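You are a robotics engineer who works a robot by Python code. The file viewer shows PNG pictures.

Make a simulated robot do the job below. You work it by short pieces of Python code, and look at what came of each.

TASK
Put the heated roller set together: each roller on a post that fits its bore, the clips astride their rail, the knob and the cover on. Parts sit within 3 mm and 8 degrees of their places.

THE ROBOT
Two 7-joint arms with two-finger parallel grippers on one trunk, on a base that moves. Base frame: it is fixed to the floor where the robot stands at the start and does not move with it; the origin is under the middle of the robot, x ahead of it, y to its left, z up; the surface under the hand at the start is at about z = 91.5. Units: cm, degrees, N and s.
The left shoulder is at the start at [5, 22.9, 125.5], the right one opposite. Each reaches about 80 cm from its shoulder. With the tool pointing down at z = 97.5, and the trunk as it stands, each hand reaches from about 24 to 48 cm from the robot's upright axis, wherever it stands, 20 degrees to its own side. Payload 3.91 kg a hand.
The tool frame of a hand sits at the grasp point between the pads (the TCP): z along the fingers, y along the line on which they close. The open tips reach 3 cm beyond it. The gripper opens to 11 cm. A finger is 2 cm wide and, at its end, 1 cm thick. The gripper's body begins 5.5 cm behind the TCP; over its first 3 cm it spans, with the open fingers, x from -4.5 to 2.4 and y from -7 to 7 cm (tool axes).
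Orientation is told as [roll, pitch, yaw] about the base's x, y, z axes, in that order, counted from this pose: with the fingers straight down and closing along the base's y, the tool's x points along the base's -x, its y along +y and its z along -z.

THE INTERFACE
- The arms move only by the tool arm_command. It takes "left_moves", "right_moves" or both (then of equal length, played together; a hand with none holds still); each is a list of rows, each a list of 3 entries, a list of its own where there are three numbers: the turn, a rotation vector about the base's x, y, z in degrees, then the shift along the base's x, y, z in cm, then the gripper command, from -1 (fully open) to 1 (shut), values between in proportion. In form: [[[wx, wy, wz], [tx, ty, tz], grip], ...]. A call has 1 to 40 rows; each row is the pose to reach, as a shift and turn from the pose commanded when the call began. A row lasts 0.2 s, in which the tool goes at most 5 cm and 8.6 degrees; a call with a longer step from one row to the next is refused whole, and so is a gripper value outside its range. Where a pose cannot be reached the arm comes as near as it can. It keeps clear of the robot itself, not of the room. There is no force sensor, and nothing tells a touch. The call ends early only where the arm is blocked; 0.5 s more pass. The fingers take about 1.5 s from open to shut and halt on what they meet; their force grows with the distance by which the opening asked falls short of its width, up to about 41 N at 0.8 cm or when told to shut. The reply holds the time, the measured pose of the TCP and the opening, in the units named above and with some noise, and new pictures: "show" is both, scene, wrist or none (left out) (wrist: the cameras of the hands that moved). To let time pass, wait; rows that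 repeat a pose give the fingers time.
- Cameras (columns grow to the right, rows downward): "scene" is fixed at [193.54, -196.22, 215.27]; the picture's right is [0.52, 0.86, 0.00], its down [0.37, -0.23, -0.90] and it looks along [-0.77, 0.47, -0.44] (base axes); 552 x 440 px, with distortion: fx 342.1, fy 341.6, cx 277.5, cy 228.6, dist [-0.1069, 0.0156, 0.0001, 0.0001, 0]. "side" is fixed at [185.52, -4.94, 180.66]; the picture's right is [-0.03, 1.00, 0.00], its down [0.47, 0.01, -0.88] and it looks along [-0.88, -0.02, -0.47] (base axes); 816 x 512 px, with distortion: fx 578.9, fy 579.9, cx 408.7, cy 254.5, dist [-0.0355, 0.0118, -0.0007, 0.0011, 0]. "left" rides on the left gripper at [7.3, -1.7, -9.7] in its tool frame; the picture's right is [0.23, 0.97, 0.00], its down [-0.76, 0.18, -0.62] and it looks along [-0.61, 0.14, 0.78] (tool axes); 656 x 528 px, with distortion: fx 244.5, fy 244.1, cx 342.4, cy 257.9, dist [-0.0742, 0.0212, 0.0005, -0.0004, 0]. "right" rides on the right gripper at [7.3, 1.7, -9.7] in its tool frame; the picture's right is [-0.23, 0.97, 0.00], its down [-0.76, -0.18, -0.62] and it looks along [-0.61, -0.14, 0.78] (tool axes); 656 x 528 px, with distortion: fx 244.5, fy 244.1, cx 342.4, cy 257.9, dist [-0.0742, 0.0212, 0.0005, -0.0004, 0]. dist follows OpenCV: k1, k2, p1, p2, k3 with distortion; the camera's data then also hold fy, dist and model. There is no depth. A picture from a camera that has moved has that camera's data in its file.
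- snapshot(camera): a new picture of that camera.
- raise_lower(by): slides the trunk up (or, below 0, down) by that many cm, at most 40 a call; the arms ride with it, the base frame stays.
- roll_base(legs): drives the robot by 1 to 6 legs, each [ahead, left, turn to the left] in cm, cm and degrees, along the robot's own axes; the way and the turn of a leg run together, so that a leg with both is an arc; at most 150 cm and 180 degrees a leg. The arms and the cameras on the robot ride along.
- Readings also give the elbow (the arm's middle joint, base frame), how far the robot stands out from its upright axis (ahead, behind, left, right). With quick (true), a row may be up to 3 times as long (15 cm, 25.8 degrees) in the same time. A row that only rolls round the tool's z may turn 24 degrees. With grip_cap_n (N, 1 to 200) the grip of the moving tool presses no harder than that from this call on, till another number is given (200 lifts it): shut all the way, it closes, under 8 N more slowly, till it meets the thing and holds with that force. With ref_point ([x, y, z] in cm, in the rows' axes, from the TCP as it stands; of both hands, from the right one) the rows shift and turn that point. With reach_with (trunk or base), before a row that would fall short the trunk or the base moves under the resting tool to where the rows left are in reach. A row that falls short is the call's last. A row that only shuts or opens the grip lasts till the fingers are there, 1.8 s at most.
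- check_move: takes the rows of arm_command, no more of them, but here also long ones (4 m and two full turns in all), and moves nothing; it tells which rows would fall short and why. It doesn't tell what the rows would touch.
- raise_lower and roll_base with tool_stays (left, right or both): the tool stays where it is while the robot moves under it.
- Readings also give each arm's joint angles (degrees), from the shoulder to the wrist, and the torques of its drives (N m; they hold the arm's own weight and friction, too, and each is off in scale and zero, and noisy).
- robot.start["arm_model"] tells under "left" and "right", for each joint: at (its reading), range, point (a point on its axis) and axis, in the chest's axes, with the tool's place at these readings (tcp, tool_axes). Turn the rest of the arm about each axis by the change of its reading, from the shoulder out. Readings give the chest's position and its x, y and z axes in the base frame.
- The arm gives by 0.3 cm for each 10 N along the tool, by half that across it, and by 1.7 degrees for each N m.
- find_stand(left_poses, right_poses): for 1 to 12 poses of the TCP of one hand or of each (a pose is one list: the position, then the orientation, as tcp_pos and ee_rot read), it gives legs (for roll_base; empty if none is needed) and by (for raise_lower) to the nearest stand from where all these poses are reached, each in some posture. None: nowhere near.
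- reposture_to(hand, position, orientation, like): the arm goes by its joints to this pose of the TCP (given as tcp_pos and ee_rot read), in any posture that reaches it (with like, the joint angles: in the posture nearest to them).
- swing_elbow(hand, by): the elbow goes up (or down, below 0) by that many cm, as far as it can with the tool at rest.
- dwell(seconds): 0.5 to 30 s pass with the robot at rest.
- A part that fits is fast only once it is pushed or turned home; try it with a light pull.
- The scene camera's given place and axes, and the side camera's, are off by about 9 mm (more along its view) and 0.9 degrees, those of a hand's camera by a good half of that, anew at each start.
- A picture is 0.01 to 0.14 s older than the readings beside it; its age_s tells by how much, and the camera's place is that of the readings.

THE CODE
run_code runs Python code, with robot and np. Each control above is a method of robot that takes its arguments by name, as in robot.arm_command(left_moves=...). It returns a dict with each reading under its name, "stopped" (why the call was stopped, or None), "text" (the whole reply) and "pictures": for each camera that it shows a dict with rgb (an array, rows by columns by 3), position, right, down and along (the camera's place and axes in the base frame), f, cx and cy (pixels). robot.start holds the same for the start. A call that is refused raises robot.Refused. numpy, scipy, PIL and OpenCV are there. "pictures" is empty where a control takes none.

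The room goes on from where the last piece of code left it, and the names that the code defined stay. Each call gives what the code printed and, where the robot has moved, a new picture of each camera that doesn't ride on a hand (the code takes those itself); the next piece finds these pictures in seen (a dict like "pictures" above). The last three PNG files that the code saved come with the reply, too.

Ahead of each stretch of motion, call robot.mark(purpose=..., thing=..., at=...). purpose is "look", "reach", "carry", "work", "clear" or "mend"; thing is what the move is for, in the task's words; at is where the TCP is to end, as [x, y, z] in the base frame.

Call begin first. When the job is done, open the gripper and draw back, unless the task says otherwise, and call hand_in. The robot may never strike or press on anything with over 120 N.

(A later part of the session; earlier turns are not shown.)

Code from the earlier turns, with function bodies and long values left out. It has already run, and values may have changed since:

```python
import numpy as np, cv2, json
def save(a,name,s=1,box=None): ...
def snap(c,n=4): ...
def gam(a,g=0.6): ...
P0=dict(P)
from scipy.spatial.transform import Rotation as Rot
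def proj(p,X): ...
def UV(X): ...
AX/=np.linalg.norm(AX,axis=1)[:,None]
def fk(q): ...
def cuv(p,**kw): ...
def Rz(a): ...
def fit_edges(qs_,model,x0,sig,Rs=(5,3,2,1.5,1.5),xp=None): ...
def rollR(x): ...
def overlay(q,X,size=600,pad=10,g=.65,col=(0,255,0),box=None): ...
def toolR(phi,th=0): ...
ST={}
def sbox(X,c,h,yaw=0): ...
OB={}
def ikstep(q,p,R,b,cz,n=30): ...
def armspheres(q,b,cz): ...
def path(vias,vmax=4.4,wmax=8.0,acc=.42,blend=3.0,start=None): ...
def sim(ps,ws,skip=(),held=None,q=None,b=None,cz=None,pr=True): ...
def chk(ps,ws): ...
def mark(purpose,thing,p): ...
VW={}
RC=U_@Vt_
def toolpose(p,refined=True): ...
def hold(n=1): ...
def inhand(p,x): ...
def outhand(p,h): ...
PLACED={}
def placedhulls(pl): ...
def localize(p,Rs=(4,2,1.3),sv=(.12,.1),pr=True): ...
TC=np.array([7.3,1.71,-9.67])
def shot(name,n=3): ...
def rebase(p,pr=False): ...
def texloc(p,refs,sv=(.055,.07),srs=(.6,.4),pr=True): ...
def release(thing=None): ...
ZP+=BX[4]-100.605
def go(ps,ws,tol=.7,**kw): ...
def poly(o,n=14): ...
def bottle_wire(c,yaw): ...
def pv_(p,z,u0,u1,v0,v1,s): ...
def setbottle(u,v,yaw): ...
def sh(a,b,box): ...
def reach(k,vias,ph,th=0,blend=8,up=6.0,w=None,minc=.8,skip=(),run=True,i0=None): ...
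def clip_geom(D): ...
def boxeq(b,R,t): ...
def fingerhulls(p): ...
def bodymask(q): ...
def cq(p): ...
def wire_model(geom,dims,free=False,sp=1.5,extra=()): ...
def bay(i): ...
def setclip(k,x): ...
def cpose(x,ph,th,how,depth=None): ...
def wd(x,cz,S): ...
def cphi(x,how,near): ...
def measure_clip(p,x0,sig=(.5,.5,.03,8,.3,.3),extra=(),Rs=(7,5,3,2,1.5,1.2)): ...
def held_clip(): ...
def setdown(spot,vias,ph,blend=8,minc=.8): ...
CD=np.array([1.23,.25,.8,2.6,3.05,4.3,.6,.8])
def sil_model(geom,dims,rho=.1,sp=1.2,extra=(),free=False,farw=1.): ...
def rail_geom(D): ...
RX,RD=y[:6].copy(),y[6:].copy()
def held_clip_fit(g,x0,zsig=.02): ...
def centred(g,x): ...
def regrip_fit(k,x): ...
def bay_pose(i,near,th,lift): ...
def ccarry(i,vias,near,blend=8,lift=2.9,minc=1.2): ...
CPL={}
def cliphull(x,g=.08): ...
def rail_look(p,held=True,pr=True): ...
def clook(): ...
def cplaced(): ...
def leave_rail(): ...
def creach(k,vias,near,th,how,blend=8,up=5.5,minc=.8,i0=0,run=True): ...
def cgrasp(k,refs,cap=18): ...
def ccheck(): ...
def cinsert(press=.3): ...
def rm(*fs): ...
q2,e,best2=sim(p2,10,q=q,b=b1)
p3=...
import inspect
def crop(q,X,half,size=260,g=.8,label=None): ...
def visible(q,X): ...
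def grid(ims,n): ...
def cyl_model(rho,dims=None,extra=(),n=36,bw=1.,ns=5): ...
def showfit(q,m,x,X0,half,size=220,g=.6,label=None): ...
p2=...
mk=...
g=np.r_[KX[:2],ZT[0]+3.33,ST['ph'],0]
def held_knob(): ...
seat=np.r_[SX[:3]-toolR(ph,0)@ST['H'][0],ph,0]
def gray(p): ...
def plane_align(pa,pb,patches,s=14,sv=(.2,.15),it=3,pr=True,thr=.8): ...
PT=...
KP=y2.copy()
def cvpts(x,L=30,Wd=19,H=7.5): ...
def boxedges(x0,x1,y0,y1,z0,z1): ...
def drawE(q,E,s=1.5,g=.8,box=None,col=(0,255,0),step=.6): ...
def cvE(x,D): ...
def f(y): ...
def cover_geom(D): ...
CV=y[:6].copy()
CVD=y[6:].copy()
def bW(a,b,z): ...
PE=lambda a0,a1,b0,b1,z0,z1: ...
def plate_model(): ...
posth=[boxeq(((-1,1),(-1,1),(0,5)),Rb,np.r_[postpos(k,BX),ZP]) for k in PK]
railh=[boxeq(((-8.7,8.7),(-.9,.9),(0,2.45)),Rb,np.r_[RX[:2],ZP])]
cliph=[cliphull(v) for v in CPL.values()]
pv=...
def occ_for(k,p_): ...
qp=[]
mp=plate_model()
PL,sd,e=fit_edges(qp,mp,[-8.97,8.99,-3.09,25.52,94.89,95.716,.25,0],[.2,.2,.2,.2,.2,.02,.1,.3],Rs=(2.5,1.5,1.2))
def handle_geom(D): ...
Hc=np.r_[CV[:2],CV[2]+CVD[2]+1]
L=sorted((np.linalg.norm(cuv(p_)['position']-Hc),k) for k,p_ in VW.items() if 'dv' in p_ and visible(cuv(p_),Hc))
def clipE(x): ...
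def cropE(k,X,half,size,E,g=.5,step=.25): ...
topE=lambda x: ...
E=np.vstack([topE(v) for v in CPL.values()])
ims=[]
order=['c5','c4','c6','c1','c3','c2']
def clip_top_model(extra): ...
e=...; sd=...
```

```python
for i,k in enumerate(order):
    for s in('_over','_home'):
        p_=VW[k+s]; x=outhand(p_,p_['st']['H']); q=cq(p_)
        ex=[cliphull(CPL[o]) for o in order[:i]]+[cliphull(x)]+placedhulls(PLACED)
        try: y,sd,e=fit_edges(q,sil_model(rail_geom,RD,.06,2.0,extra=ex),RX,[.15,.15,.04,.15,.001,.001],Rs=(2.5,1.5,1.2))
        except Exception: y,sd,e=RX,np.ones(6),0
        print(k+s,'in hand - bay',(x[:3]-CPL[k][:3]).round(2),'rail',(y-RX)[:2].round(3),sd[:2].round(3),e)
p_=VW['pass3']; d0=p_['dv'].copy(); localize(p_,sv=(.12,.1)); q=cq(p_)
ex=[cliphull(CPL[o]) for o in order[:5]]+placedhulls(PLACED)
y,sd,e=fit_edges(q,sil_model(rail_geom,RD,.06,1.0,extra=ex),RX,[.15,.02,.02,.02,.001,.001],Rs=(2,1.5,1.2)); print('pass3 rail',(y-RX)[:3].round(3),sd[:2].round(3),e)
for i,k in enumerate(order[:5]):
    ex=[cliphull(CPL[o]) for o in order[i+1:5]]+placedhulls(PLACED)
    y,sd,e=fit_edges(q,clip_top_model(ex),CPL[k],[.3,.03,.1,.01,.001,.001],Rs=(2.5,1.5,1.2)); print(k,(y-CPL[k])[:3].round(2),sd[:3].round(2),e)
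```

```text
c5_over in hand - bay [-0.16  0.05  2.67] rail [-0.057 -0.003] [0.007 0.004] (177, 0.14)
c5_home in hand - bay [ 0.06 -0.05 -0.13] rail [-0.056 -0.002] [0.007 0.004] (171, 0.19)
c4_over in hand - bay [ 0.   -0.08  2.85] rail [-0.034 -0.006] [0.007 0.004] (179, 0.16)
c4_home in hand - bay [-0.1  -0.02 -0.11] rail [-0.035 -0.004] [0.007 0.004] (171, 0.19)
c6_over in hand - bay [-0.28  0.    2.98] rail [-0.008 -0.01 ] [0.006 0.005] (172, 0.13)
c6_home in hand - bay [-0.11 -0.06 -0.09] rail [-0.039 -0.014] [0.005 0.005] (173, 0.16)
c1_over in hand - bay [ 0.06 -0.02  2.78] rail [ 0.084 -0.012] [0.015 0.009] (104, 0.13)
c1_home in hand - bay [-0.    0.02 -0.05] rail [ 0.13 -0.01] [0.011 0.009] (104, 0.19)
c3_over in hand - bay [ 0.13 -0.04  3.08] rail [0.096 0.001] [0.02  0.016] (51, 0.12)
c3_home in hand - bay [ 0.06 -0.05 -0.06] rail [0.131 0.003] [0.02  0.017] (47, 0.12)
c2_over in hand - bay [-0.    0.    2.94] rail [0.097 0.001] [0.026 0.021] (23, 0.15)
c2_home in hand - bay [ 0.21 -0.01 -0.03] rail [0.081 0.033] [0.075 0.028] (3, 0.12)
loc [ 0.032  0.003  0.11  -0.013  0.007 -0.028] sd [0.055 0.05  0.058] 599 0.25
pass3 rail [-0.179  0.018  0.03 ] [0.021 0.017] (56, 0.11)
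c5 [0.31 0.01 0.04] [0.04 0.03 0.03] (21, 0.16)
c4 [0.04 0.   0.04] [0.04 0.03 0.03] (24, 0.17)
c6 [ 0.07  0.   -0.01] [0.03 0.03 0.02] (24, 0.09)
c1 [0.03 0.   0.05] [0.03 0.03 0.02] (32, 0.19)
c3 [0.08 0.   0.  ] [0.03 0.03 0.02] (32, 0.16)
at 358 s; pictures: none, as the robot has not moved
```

```python
pl_=snap('left',2); save(pl_['rgb'],'o0.png',1.2); print(UV(pl_['position']).round(1))
c=hold()[0]
look=np.array([14,54.6,106.8,88,0])
ps=path([[c[0],c[1],104.5,c[3],0],[24,56.5,107,30,0],look],blend=[2.5,4]); ws=np.interp(np.arange(len(ps)),[2,6],[3.4,3.9])
q,e,b=sim(ps,ws); print(chk(ps,ws))
g=np.r_[CV[:2],CV[2]+CVD[2]+3.3,CV[3]+90,0]
p2=path([[38,33,108,93,0],g+[0,0,4,0,0],g],start=look,blend=[6,1]); q2,_,_=sim(p2,3.9,q=q)
seat=np.r_[14.926,49.75,94.87+CVD[2]+3.3,91.46,0]
p3=path([g+[0,0,12.3,0,0],seat+[0,0,9,0,0],seat],start=g); sim(p3,1.4,q=q2)
```

```text
[-40.9  48.7 134.3]
Traceback (most recent call last):
  File "code127", line 5, in <module>
    q,e,b=sim(ps,ws); print(chk(ps,ws))
          ~~~^^^^^^^
  File "code12", line 74, in sim
    R=toolR(x[3],x[4]); q,e=ikstep(q,x[:3],R,b,cz); em=max(em,e)
                            ~~~~~~^^^^^^^^^^^^^^^^
  File "code12", line 33, in ikstep
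    t,Rt,pts,ax=fk(q); e=np.r_[pc-t,20*Rot.from_matrix(Rc@Rt.T).as_rotvec()]
                ~~^^^
  File "code9", line 21, in fk
    pts.append(R@PT[i]+t); axs.append(R@AX[i])
               ~^~~~~~
ValueError: setting an array element with a sequence. The requested array has an inhomogeneous shape after 1 dimensions. The detected shape was (4,) + inhomogeneous part.
at 358 s; pictures: o0.png
```

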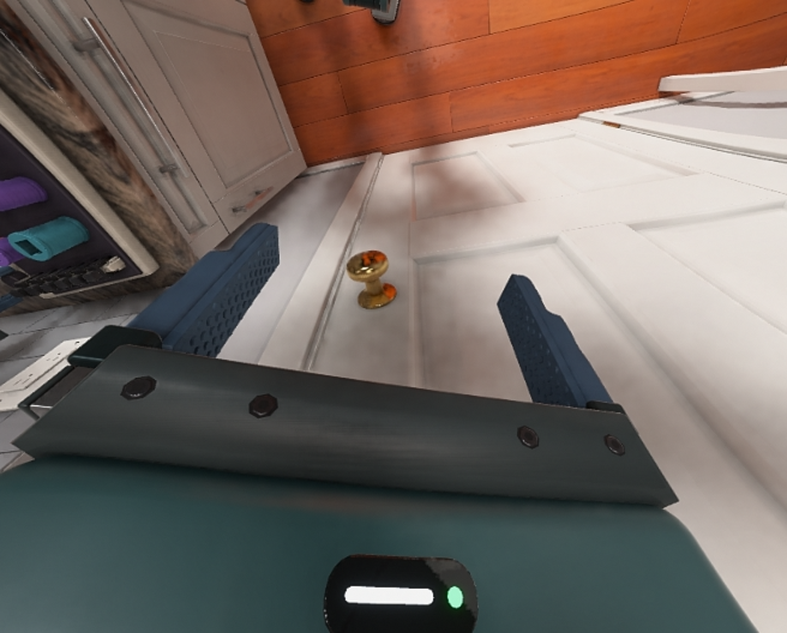

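```python
PATCH=PT
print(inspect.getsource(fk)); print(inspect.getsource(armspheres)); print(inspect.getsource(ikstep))
am=robot.start['arm_model']['right']; print(am); print(AX)
import types,builtins
new={'PT','C','L','E','PL','PE','SP','KN','SX','KX','CV','SA','KP','Rb','Hc','m','ms','mk','mp','mc','f','r','grid','crop','gray','visible','order','obs','cs','use','look','seat','eu','ev','ez','X','X_','L2','S3','S4','CVD','CV0','bW','posth','railh','cliph','pv','qp','qq','qs','ks','kk','ex','d0','topE','clipE','cropE','boxedges','drawE','cvE','showfit','ims','im','to','H','R','t','g','c','d','s','y','x','p','q','e','b','v1','tg','ph','th','tot','c0','u','z','col','a','k','i'}
def names(co):
    import dis
    s={i.argval for i in dis.get_instructions(co) if i.opname=='LOAD_GLOBAL'}
    for c_ in co.co_consts:
        if isinstance(c_,types.CodeType): s|=names(c_)
    return s
for n_,fn in list(globals().items())+[('OB:'+k_,v_) for k_,v_ in OB.items()]:
    if isinstance(fn,types.FunctionType) and fn.__code__.co_filename.startswith('code'):
        u_=names(fn.__code__)&new
        if u_: print(n_,fn.__code__.co_filename,u_)
```

```text
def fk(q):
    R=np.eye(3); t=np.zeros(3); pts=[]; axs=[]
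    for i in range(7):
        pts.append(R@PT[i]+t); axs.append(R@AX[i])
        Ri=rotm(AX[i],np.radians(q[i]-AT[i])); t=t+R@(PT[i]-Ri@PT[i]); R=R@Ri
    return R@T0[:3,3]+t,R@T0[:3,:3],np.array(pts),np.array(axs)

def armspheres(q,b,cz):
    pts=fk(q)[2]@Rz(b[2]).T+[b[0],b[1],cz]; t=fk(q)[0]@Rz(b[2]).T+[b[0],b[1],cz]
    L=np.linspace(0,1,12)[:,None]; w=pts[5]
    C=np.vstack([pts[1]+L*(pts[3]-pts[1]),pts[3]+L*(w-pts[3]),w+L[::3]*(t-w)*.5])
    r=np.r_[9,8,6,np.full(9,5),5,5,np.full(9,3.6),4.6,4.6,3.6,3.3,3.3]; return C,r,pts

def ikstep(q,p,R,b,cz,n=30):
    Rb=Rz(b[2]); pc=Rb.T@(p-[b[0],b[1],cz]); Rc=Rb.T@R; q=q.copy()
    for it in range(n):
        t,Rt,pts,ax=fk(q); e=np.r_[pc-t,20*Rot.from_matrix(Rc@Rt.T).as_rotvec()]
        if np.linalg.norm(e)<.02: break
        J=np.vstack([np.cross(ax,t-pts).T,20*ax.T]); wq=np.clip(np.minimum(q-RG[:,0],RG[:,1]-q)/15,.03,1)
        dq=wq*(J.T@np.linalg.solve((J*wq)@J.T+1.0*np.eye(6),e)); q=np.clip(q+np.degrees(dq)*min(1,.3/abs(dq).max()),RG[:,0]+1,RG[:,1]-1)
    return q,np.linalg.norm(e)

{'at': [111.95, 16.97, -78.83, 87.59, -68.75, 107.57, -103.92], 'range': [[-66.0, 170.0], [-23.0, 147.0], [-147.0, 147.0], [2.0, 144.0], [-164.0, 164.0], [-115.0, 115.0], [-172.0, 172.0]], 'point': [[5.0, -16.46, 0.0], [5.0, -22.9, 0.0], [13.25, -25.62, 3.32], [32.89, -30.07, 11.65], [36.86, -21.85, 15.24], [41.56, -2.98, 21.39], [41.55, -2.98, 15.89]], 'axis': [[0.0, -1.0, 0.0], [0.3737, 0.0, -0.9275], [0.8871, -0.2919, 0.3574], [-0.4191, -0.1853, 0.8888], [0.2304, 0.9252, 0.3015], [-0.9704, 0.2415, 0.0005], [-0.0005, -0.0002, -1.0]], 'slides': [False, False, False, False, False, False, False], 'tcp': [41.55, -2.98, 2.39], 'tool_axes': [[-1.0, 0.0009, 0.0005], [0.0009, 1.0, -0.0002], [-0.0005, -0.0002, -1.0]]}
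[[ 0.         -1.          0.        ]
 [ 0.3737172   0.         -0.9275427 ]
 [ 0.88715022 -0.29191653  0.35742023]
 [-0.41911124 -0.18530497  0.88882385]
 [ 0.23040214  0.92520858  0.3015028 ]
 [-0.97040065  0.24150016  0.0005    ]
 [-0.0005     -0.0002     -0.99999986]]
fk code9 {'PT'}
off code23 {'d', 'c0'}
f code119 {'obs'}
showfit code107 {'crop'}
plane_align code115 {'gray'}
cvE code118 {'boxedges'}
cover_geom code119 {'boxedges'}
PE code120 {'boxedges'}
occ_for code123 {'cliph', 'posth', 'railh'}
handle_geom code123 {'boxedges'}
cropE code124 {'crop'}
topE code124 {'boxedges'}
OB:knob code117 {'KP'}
at 358 s; pictures: none, as the robot has not moved
```

```python
PT=np.array(am['point'],float)
t_=fk(ST['q'])[0]@Rz(ST['b'][2]).T+[ST['c'][0],ST['c'][1],ST['c'][2]]; print(t_.round(2),ST['p'].round(2))
c=hold()[0]
look=np.array([14,54.6,106.8,88,0])
ps=path([[c[0],c[1],104.5,c[3],0],[24,56.5,107,30,0],look],blend=[2.5,4]); ws=np.interp(np.arange(len(ps)),[2,6],[3.4,3.9])
q,e,b=sim(ps,ws); print(chk(ps,ws)); print(ps.round(1))
g=np.r_[CV[:2],CV[2]+CVD[2]+3.3,CV[3]+90,0]
p2=path([[38,33,108,93,0],g+[0,0,4,0,0],g],start=look,blend=[6,1]); q2,_,_=sim(p2,3.9,q=q)
seat=np.r_[14.926,49.75,94.87+CVD[2]+3.3,91.46,0]
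p3=path([g+[0,0,12.3,0,0],seat+[0,0,9,0,0],seat],start=g); sim(p3,1.4,q=q2)
```

```text
[26.08 60.79 98.15] [26.16 60.71 98.11]
sim n 14 err 0.01 q [  74.   39.  -66.   85. -104.  103.   20.] elbow [ 21.  26. 120.] [(0.5, 'knob', 0), (1.0, 'base', 0), (1.9, 'wall', 0), (2.1, 'pink1', 10), (2.1, 'pur1', 13)]
every row is in reach
[[ 26.1  60.6  99.7   3.    0. ]
 [ 26.   60.5 103.2   3.9   0. ]
 [ 25.4  59.3 105.2  11.5   0. ]
 [ 24.8  58.2 106.   19.2   0. ]
 [ 24.   57.3 106.4  26.8   0. ]
 [ 23.   56.7 106.7  34.4   0. ]
 [ 21.8  56.2 106.9  42.1   0. ]
 [ 20.6  55.9 106.9  49.7   0. ]
 [ 19.3  55.6 106.9  57.4   0. ]
 [ 18.   55.4 106.9  65.    0. ]
 [ 16.6  55.1 106.9  72.7   0. ]
 [ 15.3  54.9 106.8  80.3   0. ]
 [ 14.4  54.7 106.8  85.4   0. ]
 [ 14.   54.6 106.8  88.    0. ]]
sim n 12 err 0.0 q [ 61.  81. -63.  72. -94.  87. -37.] elbow [ 25.   5. 123.] [(0.2, 'cover', 11), (2.2, 'pur1', 0), (2.3, 'pink2', 1), (2.3, 'teal2', 1), (2.5, 'pink1', 0)]
sim n 15 err 0.0 q [  68.   47.  -60.   96. -104.  104.   18.] elbow [ 23.  22. 118.] [(-0.2, 'cover', 0), (1.0, 'pink2', 14), (2.3, 'teal2', 14), (2.7, 'pur4', 14), (3.0, 'teal4', 14)]
at 358 s; pictures: scene, side
```

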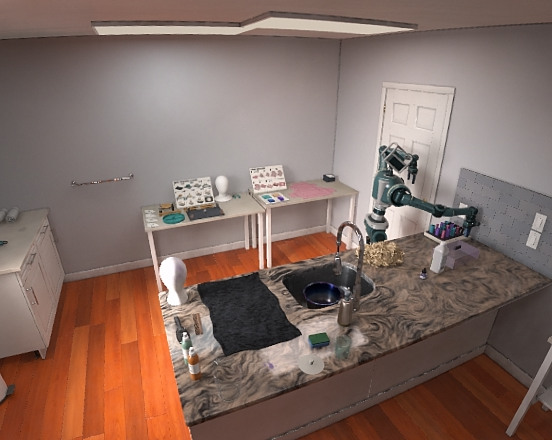

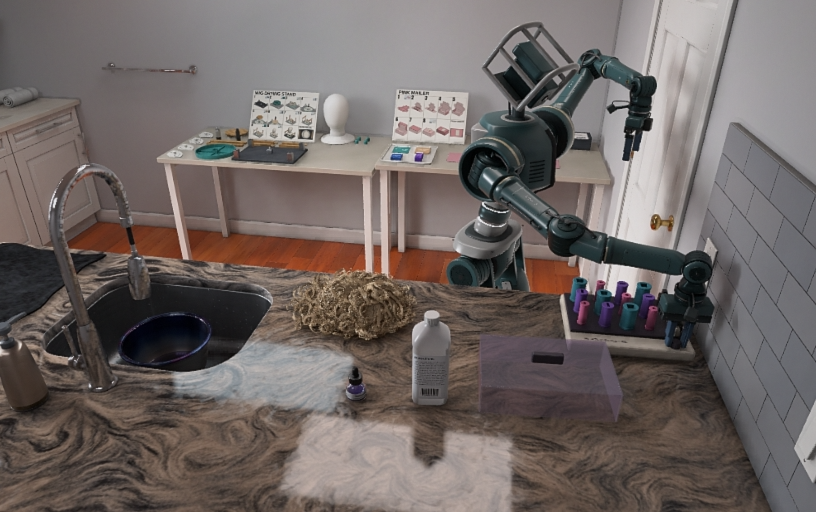

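```python
def fakeq(pose):
    q=dict(cuv(VW['knob_home'])); R=toolR(pose[3],pose[4]); A=RC@R.T; q['right'],q['down'],q['along']=A; q['position']=pose[:3]+R@TC; return q
look=np.array([12.5,54.6,106.8,90,0]); q=fakeq(look); print(q['position'].round(1))
print(proj(q,np.array([v[:3]+[0,dv_,z] for v in (CPL['c5'],CPL['c2']) for dv_,z in((1.3,0),(1.3,3),(.6,4.3))])).round(0))
ST['wo']=3.5; release('knob')
c=hold()[0]
ps=path([[c[0],c[1],104.7,c[3],0],[24,56.5,107,28,0],look],blend=[2.5,4]); ws=np.interp(np.arange(len(ps)),[2,6],[3.5,3.9])
q,e,b=sim(ps,ws); t=chk(ps,ws); print(t)
if 'every row' in t and b['wall'][0]>1.2:
    mark('look','clips',look); go(ps,ws); p=shot('clips_top',6); save(gam(p['f32'],.65),'o0.png',1.8)
```

```text
[ 14.2  61.9 116.5]
[[256.  89.]
 [242.  92.]
 [240. 107.]
 [447.  29.]
 [466.  21.]
 [476.  34.]]
t 358.5  tcp [26.06 60.65 97.97] (2.7 0.0 0.4) err [-0.01  0.05 -0.12] w 3.49 base [-28.3  15.7  66.2] cz 125.6 q [  73.   25.  -64.   39. -114.   90.   73.] elb [ 17.  32. 118.] tq [16.2  2.4  4.7  3.2  0.  -0.   0.1]
sim n 14 err 0.02 q [  74.   38.  -66.   87. -103.  103.   21.] elbow [ 21.  26. 119.] [(0.6, 'knob', 0), (1.1, 'base', 0), (1.9, 'wall', 0), (2.1, 'pur1', 13), (2.1, 'teal3', 13)]
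every row is in reach
t 361.8  tcp [ 12.27  54.63 106.83] (89.7 0.1 0.6) err [-0.23  0.03  0.03] w 3.89 base [-28.3  15.7  66.2] cz 125.6 q [  74.   38.  -67.   89. -103.  103.   22.] elb [ 22.  27. 119.] tq [13.7  1.9  6.6  1.8  0.   0.  -0. ]
at 362 s; pictures: scene, side, o0.png
```

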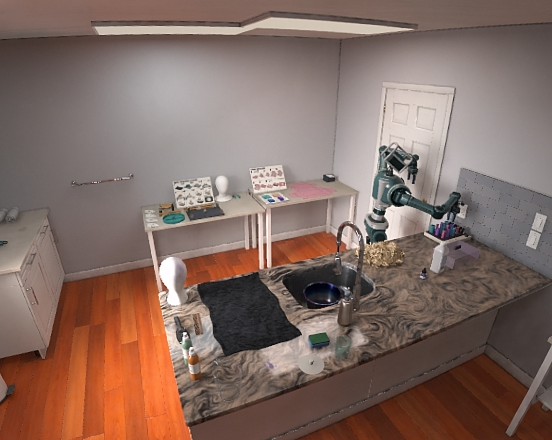

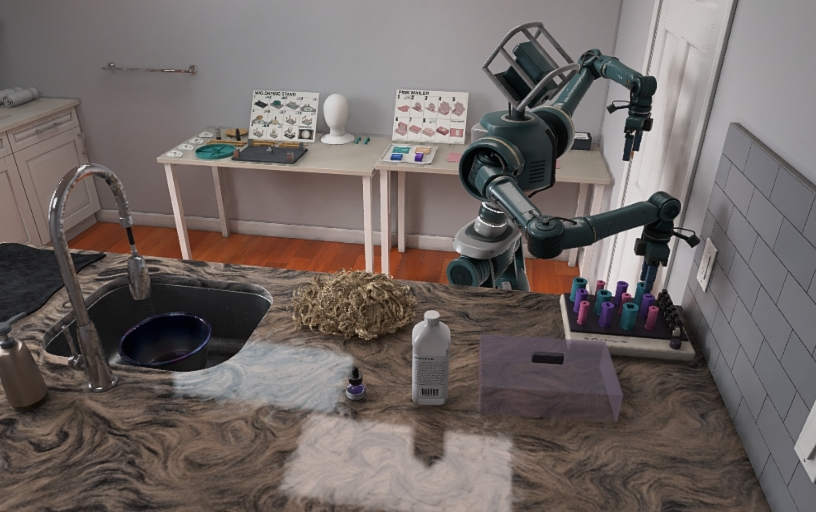

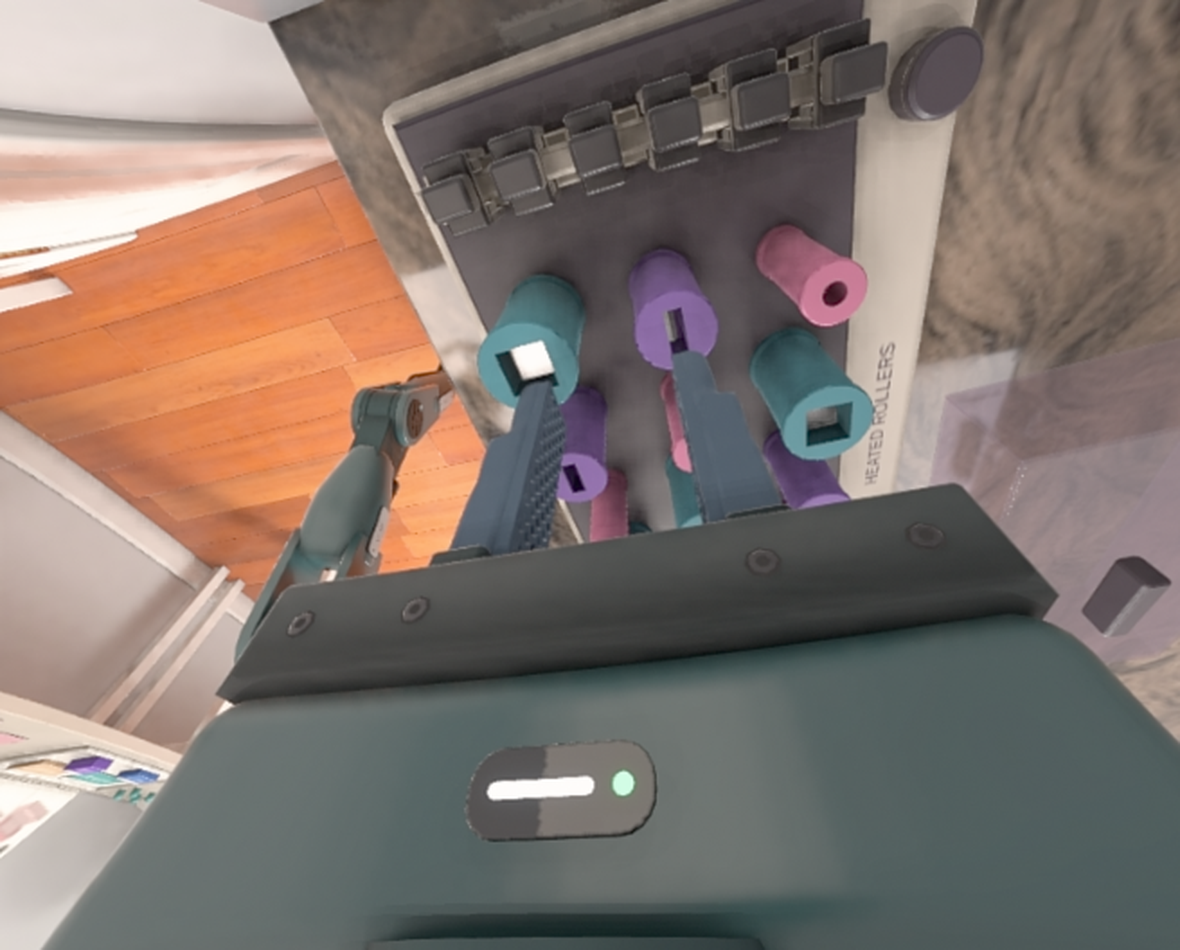

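```python
p=VW['clips_top']; localize(p); q=cq(p); q['occ']=occ_for('clips_top',p)
y,sd,e=fit_edges(q,mp,PL,[.2,.2,.001,.2,.001,.001,.001,.2],Rs=(2,1.5,1.2)); print('plate',(y-PL).round(3),e)
y,sd,e=fit_edges(q,mk,KP,[.2,.2,.001,.005,.005],Rs=(3,2,1.2)); print('knob',y.round(3),e)
CF={}
for i,k in enumerate(order):
    ex=[cliphull(CPL[o]) for o in order if o!=k]
    y,sd,e=fit_edges(q,wire_model(clip_geom,CD,False,1.0,ex),CPL[k]+[.1,0,0,0,0,0],[.3,.2,.001,3,.001,.001],Rs=(2.5,1.5,1.2)); CF[k]=y
    print(k,(y-CPL[k])[:4].round(2),sd[:4].round(2),e)
def strip(z,marks,g=.5):
    s=70; a=-9.5+(np.arange(19*s)+.5)/s; b=1.9-(np.arange(int(3.8*s))+.5)/s; A,B=np.meshgrid(a,b); X=np.c_[A.ravel(),B.ravel(),np.zeros(A.size)]@Rz(RX[3]).T+[RX[0],RX[1],z]
    uv=proj(q,X).astype(np.float32).reshape(A.shape+(2,)); im=gam(cv2.remap(q['f32'].astype(np.float32),uv[...,0],uv[...,1],cv2.INTER_CUBIC).clip(0,255)*1.7,g+.3).copy()
    for m_ in marks: x_=int((m_+9.5)*s); im[::6,x_]=(0,255,0); im[1::6,x_]=(0,255,0)
    return im
cb=(np.arange(6)-2.5)*2.668; mk_=np.r_[cb-.8,cb+.8]
save(np.vstack([strip(ZP+4.27,mk_),strip(ZP+3.02,mk_),strip(ZP+1.0,mk_)]),'o0.png',1.2)
```

```text
loc [ 0.053 -0.145 -0.082 -0.053 -0.028  0.029] sd [0.032 0.032 0.021] 346 0.26
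plate [ 0.015  0.001  0.     0.003  0.    -0.     0.     0.035] (46, 0.05)
knob [26.213 60.487 94.903  1.279  1.544] (66, 0.16)
c5 [ 0.04 -0.03 -0.   -0.04] [0.01 0.   0.   0.36] (202, 0.22)
c4 [ 0.04 -0.02  0.    0.22] [0.01 0.   0.   0.32] (184, 0.29)
c6 [ 0.06 -0.04 -0.    0.23] [0.   0.   0.   0.34] (201, 0.26)
c1 [ 0.03  0.03  0.   -0.05] [0.  0.  0.  0.3] (215, 0.32)
c3 [ 0.08 -0.04  0.   -0.13] [0.   0.   0.   0.29] (233, 0.37)
c2 [ 0.18 -0.04  0.   -1.52] [0.   0.   0.   0.24] (269, 0.39)
at 362 s; pictures: o0.png
```

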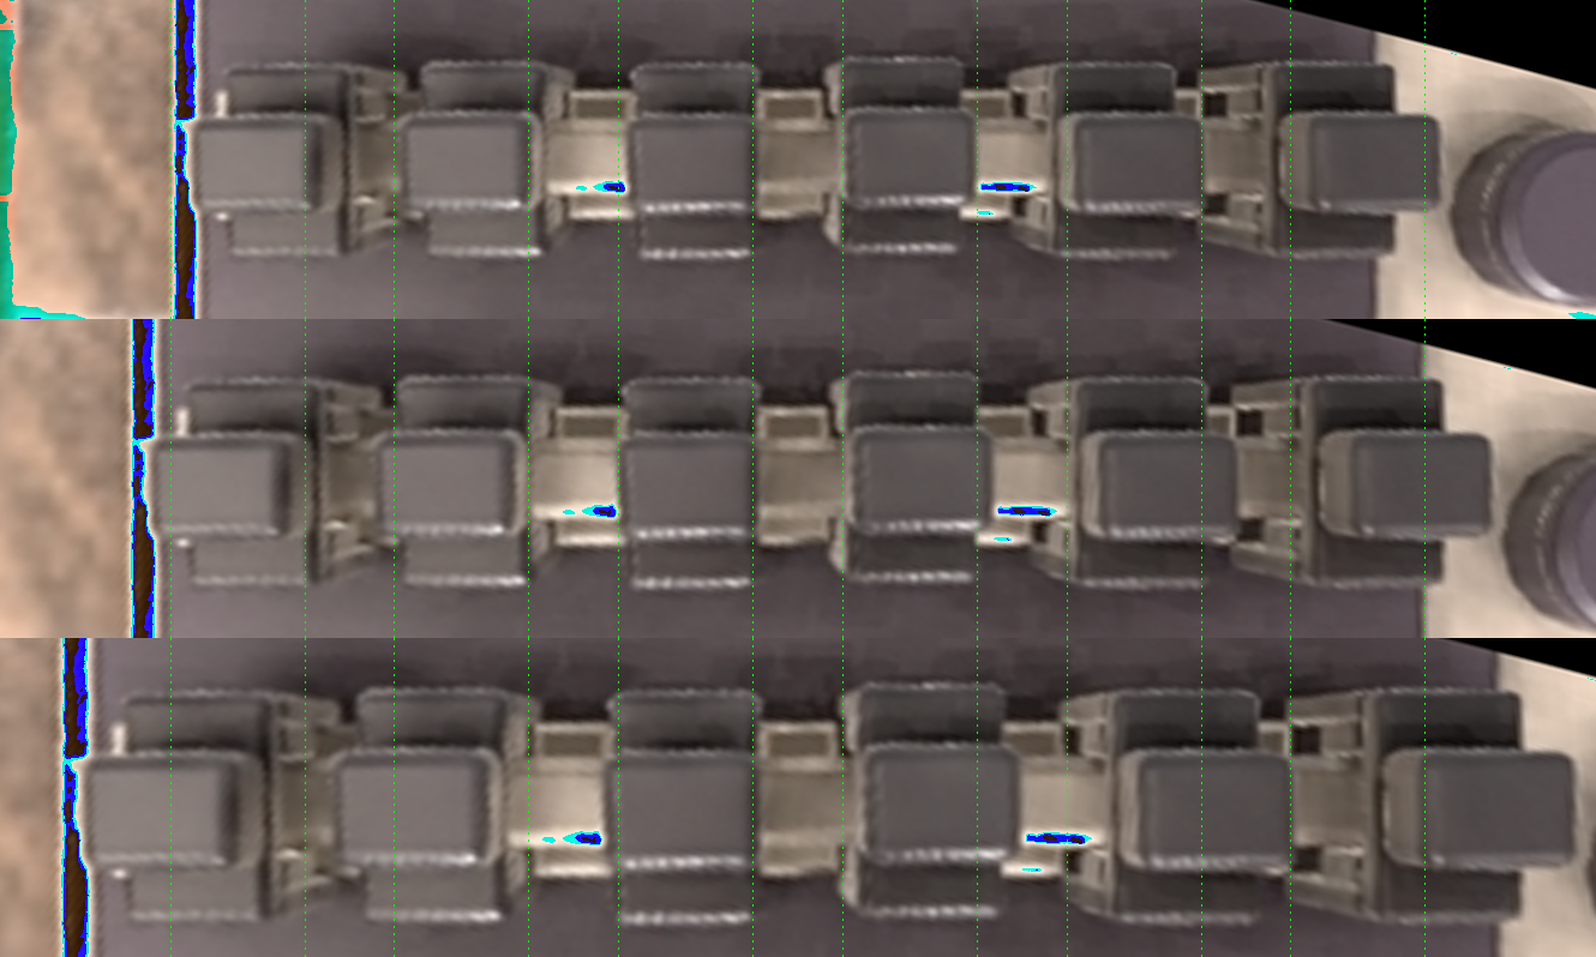

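```python
for k,d0 in zip(order,(.21,.04,.06,.02,.08,.2)):
    ex=[cliphull(CPL[o]) for o in order if o!=k]
    y,sd,e=fit_edges(q,sil_model(clip_geom,CD,.1,1.0,extra=ex),CPL[k]+[d0,-.04,0,0,0,0],[.3,.2,.001,3,.001,.001],Rs=(1.2,1,1)); 
    y2,sd2,e2=fit_edges(q,wire_model(clip_geom,CD,False,1.0,ex),CPL[k]+[d0,-.04,0,0,0,0],[.3,.2,.001,3,.001,.001],Rs=(1.0,.8,.8)); CF[k]=y
    print(k,(y-CPL[k])[:4].round(2),e,(y2-CPL[k])[:4].round(2),e2)
ims=[]
for k in('c5','c2'):
    for d0 in(0,.2,.3):
        ims.append(cropE('clips_top',CPL[k][:3]+[0,0,2.2],2.3,480,clipE(CPL[k]+[d0,-.04,0,0,0,0]),g=.45,step=.16)[1])
save(grid(ims,3),'o0.png')
```

```text
c5 [ 0.2  -0.03 -0.   -0.01] (127, 0.19) [ 0.23 -0.03 -0.   -0.64] (182, 0.25)
c4 [ 0.   -0.02  0.    0.35] (112, 0.27) [ 0.04 -0.02  0.    0.17] (166, 0.25)
c6 [ 0.07 -0.03  0.    0.65] (152, 0.27) [ 0.06 -0.03 -0.    0.08] (198, 0.25)
c1 [ 0.01 -0.01 -0.   -0.1 ] (126, 0.34) [ 0.03 -0.03 -0.    0.14] (175, 0.41)
c3 [ 0.07 -0.03  0.    0.83] (104, 0.4) [ 0.09 -0.03  0.    0.24] (212, 0.29)
c2 [ 0.23 -0.07 -0.    0.31] (177, 0.23) [ 0.18 -0.04  0.   -1.62] (245, 0.32)
at 362 s; pictures: o0.png
```

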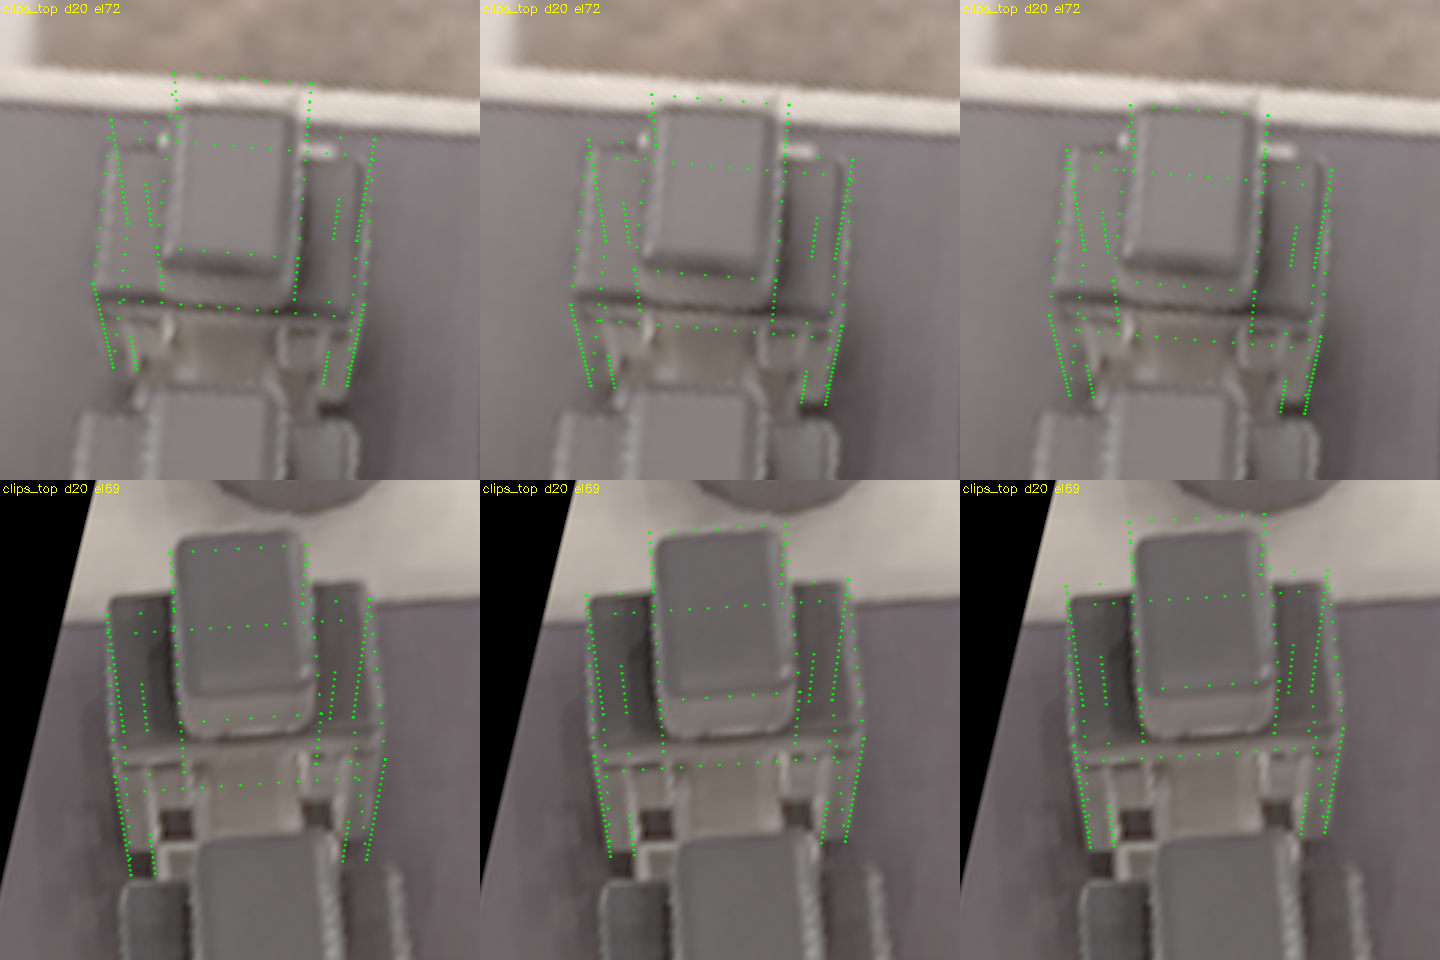

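```python
mh=sil_model(handle_geom,[1.4,6.8,2.2],.2,1.2,free=True)
qh=[cq(VW[k]) for k in('pink4_over','c6_pre')]+[dict(cuv(VW['clips_top']))]
HX,sd,e=fit_edges(qh,mh,np.r_[CV[:2],CV[2]+CVD[2],CV[3],0,0,1.4,6.8,2.2],[.2,.2,.05,.3,.001,.001,.3,.4,.3],Rs=(4,2.5,1.5,1.2)); print(HX.round(3),sd.round(3),e)
save(np.hstack([showfit(q_,mh,HX,HX[:3]+[0,0,1],4.5,400) for q_ in qh]),'o0.png')
OB['cover']=lambda X:np.minimum(sbox(X,[CV[0],CV[1],CV[2]+CVD[2]/2],[CVD[0]/2,CVD[1]/2,CVD[2]/2],CV[3]),sbox(X,[CV[0],CV[1],CV[2]+CVD[2]+1.1],[.72,3.45,1.12],CV[3]))
rebase(VW['clips_top'],True)
g=np.r_[CV[:2],CV[2]+CVD[2]+3.3,CV[3]+90,0]
ps=path([[27,44,108.5,92,0],[41.5,30,108.5,g[3],0],g+[0,0,4,0,0]],blend=[8,3]); q_,_,_=sim(ps,3.9); print(chk(ps,3.9)); print(ps.round(1))
```

```text
[43.077 28.511 99.148  3.88   0.     0.     1.456  6.879  2.254] [0.005 0.006 0.006 0.119 0.001 0.001 0.011 0.015 0.011] (338, 0.15)
rebase [-0.14 -0.14 -0.08]
sim n 12 err 0.0 q [ 66.  81. -62.  73. -95.  93. -37.] elbow [ 25.   5. 124.] [(2.2, 'pur1', 0), (2.2, 'teal3', 0), (2.4, 'cover', 11), (2.5, 'pink2', 1), (2.5, 'teal2', 1)]
every row is in reach
[[ 13.7  53.5 106.9  90.2   0. ]
 [ 16.4  51.6 107.2  90.6   0. ]
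 [ 19.7  49.2 107.6  91.    0. ]
 [ 22.9  46.9 108.   91.4   0. ]
 [ 26.   44.4 108.2  91.9   0. ]
 [ 29.   41.9 108.4  92.3   0. ]
 [ 32.   39.2 108.5  92.6   0. ]
 [ 34.9  36.4 108.5  93.    0. ]
 [ 37.7  33.6 108.5  93.4   0. ]
 [ 40.6  30.9 108.3  93.7   0. ]
 [ 42.3  29.2 107.2  93.8   0. ]
 [ 43.1  28.5 106.3  93.8   0. ]]
at 362 s; pictures: scene, side, o0.png
```

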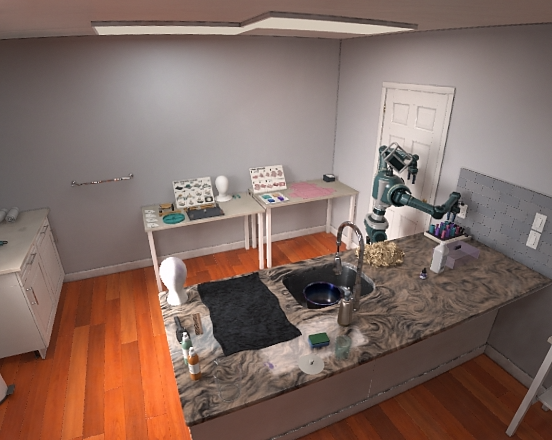

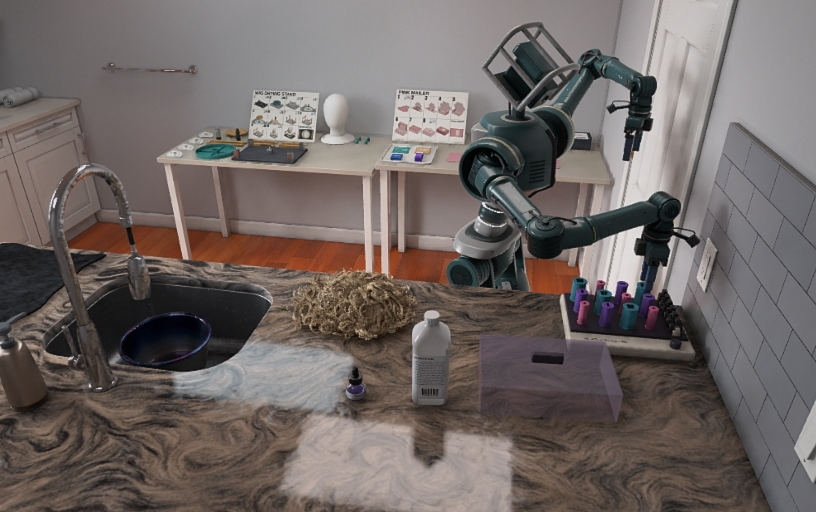

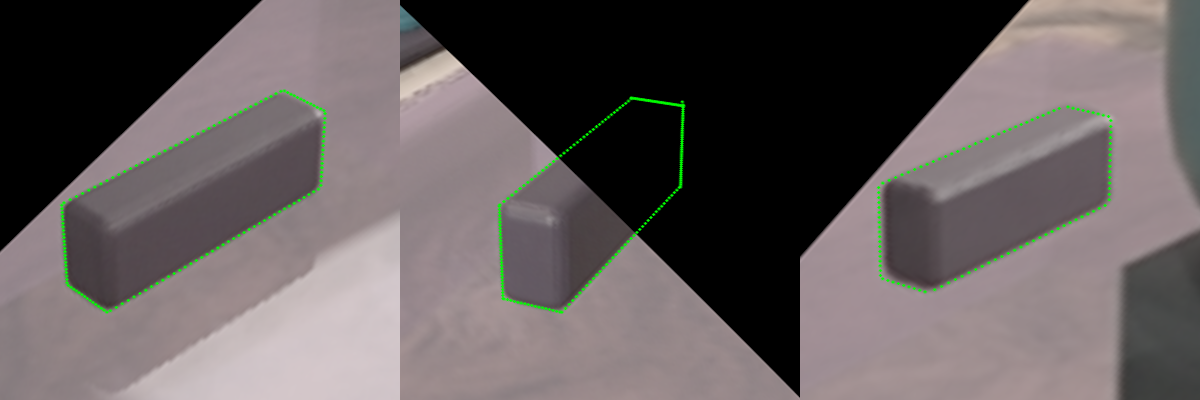

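```python
g=np.r_[43.07,28.515,102.45,93.84+.3,0]
ps=path([[27,44,108.5,92,0],[42,29.6,108.5,g[3],0],g+[0,0,3,0,0],g+[0,0,.4,0,0]],blend=[8,3,1]); ps=np.vstack([ps,g])
q_,_,b=sim(ps,3.9); t=chk(ps,3.9); print(t); print(ps[-6:].round(1))
if 'every row' in t:
    mark('reach','cover',g)
    if go(ps,3.9):
        p=shot('cover_pre',4); save(p['rgb'],'o0.png',1.2)
        texloc(p,[VW['pass3'],VW['c6_pre'],VW['c4_pre'],P0['side']]); q=cq(p)
        y,sd,e=fit_edges(q,mh,HX,[.3,.3,.01,.3,.001,.001,.001,.001,.001],Rs=(4,2.5,1.5,1.2)); print((y-HX).round(3),e); t_,R_=toolpose(p); print(t_.round(2),R_.T@(y[:3]-t_))
        save(drawE(q,cvE(CV,CVD),1.6,step=1.2),'o0.png')
```

```text
sim n 13 err 0.0 q [ 62.  81. -64.  72. -93.  87. -37.] elbow [ 25.   5. 123.] [(0.4, 'cover', 12), (2.2, 'pur1', 0), (2.2, 'teal3', 0), (2.5, 'pink2', 1), (2.5, 'teal2', 1)]
every row is in reach
[[ 36.6  34.8 108.5  93.4   0. ]
 [ 39.7  31.8 108.5  93.8   0. ]
 [ 42.5  29.1 107.1  94.1   0. ]
 [ 43.1  28.5 104.3  94.1   0. ]
 [ 43.1  28.5 102.8  94.1   0. ]
 [ 43.1  28.5 102.4  94.1   0. ]]
t 364.9  tcp [ 43.13  28.68 102.54] (93.6 -0.0 0.4) err [0.06 0.16 0.09] w 3.89 base [-28.3  15.7  66.2] cz 125.6 q [ 60.  82. -63.  74. -94.  86. -36.] elb [ 26.   4. 123.] tq [ 7.6  6.8  6.6  0.6  0.  -0.1 -0.1]
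tex [0.08 0.02 0.01] sd [0.01 0.02 0.01] 208 0.48
[ 0.016  0.06   0.001  0.229  0.    -0.     0.    -0.     0.   ] (135, 0.44)
[ 43.14  28.65 102.52] [-0.07032186 -0.07384914  3.37256458]
at 365 s; pictures: scene, side, o0.png
```

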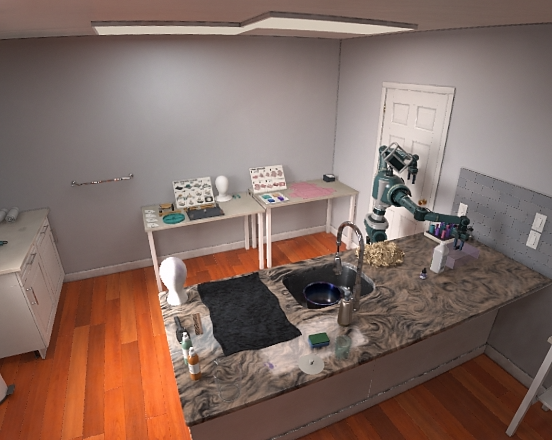

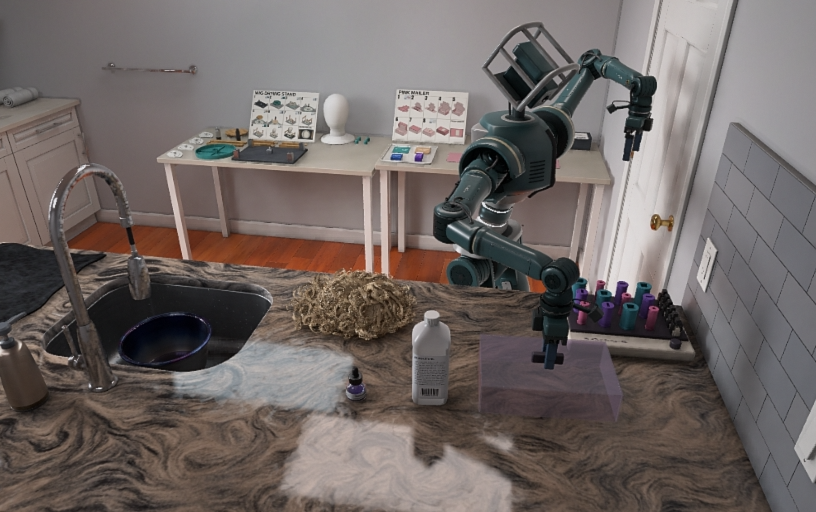

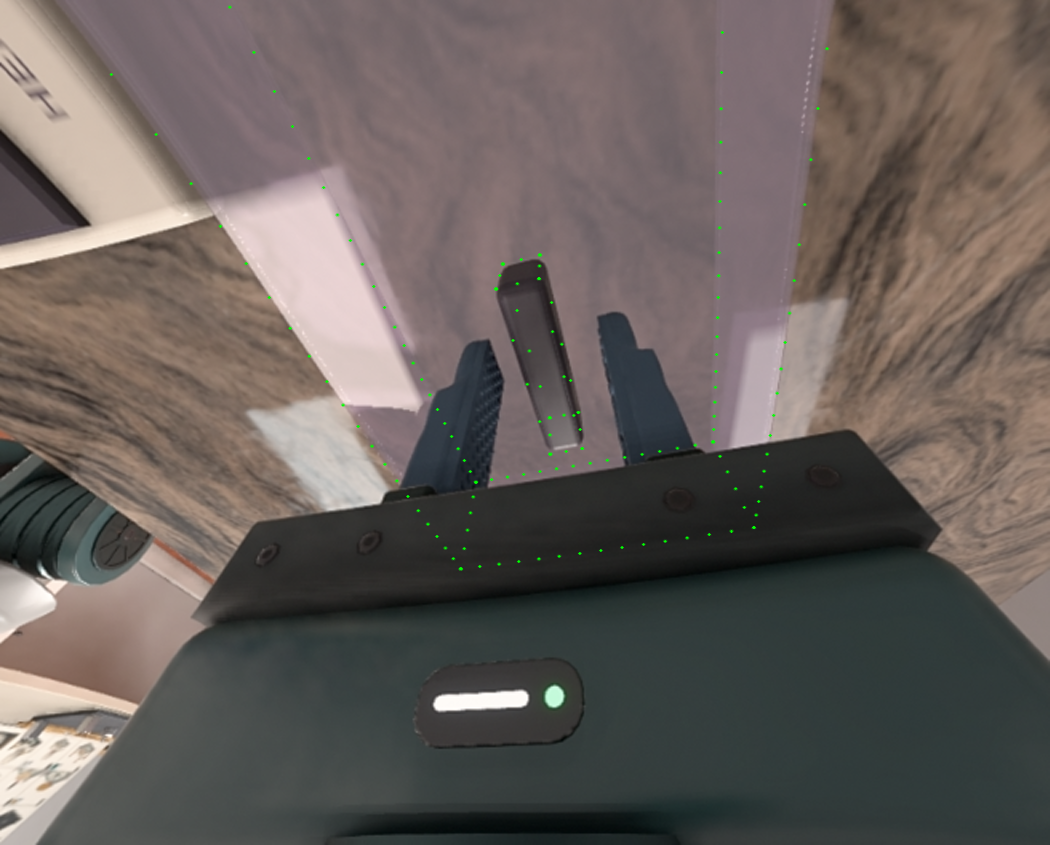

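```python
go(hold(),0,grip_cap_n=41); ST['k']='cover'
gp=shot('cover_grip',4); texloc(gp,[VW['cover_pre'],VW['pass3'],VW['c6_pre'],VW['c4_pre']]); q=cq(gp); rebase(gp,True)
CVD[2]=7.62; CVD[3:]=[1.42,6.86,2.25]
mc1=sil_model(cover_geom,CVD,0.0,2.0)
mh1=sil_model(handle_geom,CVD[3:],.2,1.2)
def cover_model(x,q,xv):
    up=lambda y:np.r_[y[:3]+rollR(y)@[0,0,CVD[2]+.03],y[3:]]
    A=mc1(x,q,xv); B=mh1(up(x),q,up(xv)); return tuple(np.concatenate([a,b]) for a,b in zip(A,B))
for nm in('cover_pre','cover_grip'):
    q=cq(VW[nm]); y,sd,e=fit_edges(q,cover_model,CV,[.2,.2,.03,.5,.05,.05],Rs=(3,2,1.5,1.2)); print(nm,(y-CV).round(3),sd.round(3),e); h=inhand(VW[nm],y); print(h[0].round(3),Rot.from_matrix(h[1]@np.array([[0,1,0],[1,0,0],[0,0,-1.]]).T).as_rotvec(degrees=True).round(2))
ST['H']=h; save(overlay(q,cover_model(y,q,y)[0],900,box=(328,200,330),g=.75),'o0.png')
```

```text
t 365.6  tcp [ 43.12  28.68 102.53] (93.8 -0.0 0.2) err [0.05 0.16 0.08] w 1.56 base [-28.3  15.7  66.2] cz 125.6 q [ 60.  82. -63.  74. -94.  87. -36.] elb [ 26.   4. 123.] tq [ 7.9  7.9  6.7  0.8 -0.  -0.1  0.1]
tex [ 0.07  0.04 -0.01] sd [0.   0.01 0.01] 668 0.22
rebase [0.05 0.15 0.05]
cover_pre [-0.057  0.014 -0.007 -0.174 -0.01   0.028] [0.007 0.011 0.01  0.073 0.047 0.042] (164, 0.31)
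[-0.085 -0.215 11.075] [0.43 0.12 0.03]
cover_grip [ 0.059  0.031 -0.057 -0.204 -0.034 -0.07 ] [0.007 0.009 0.01  0.066 0.046 0.041] (108, 0.31)
[-0.078 -0.061 11.109] [0.23 0.13 0.13]
at 366 s; pictures: scene, side, o0.png
```

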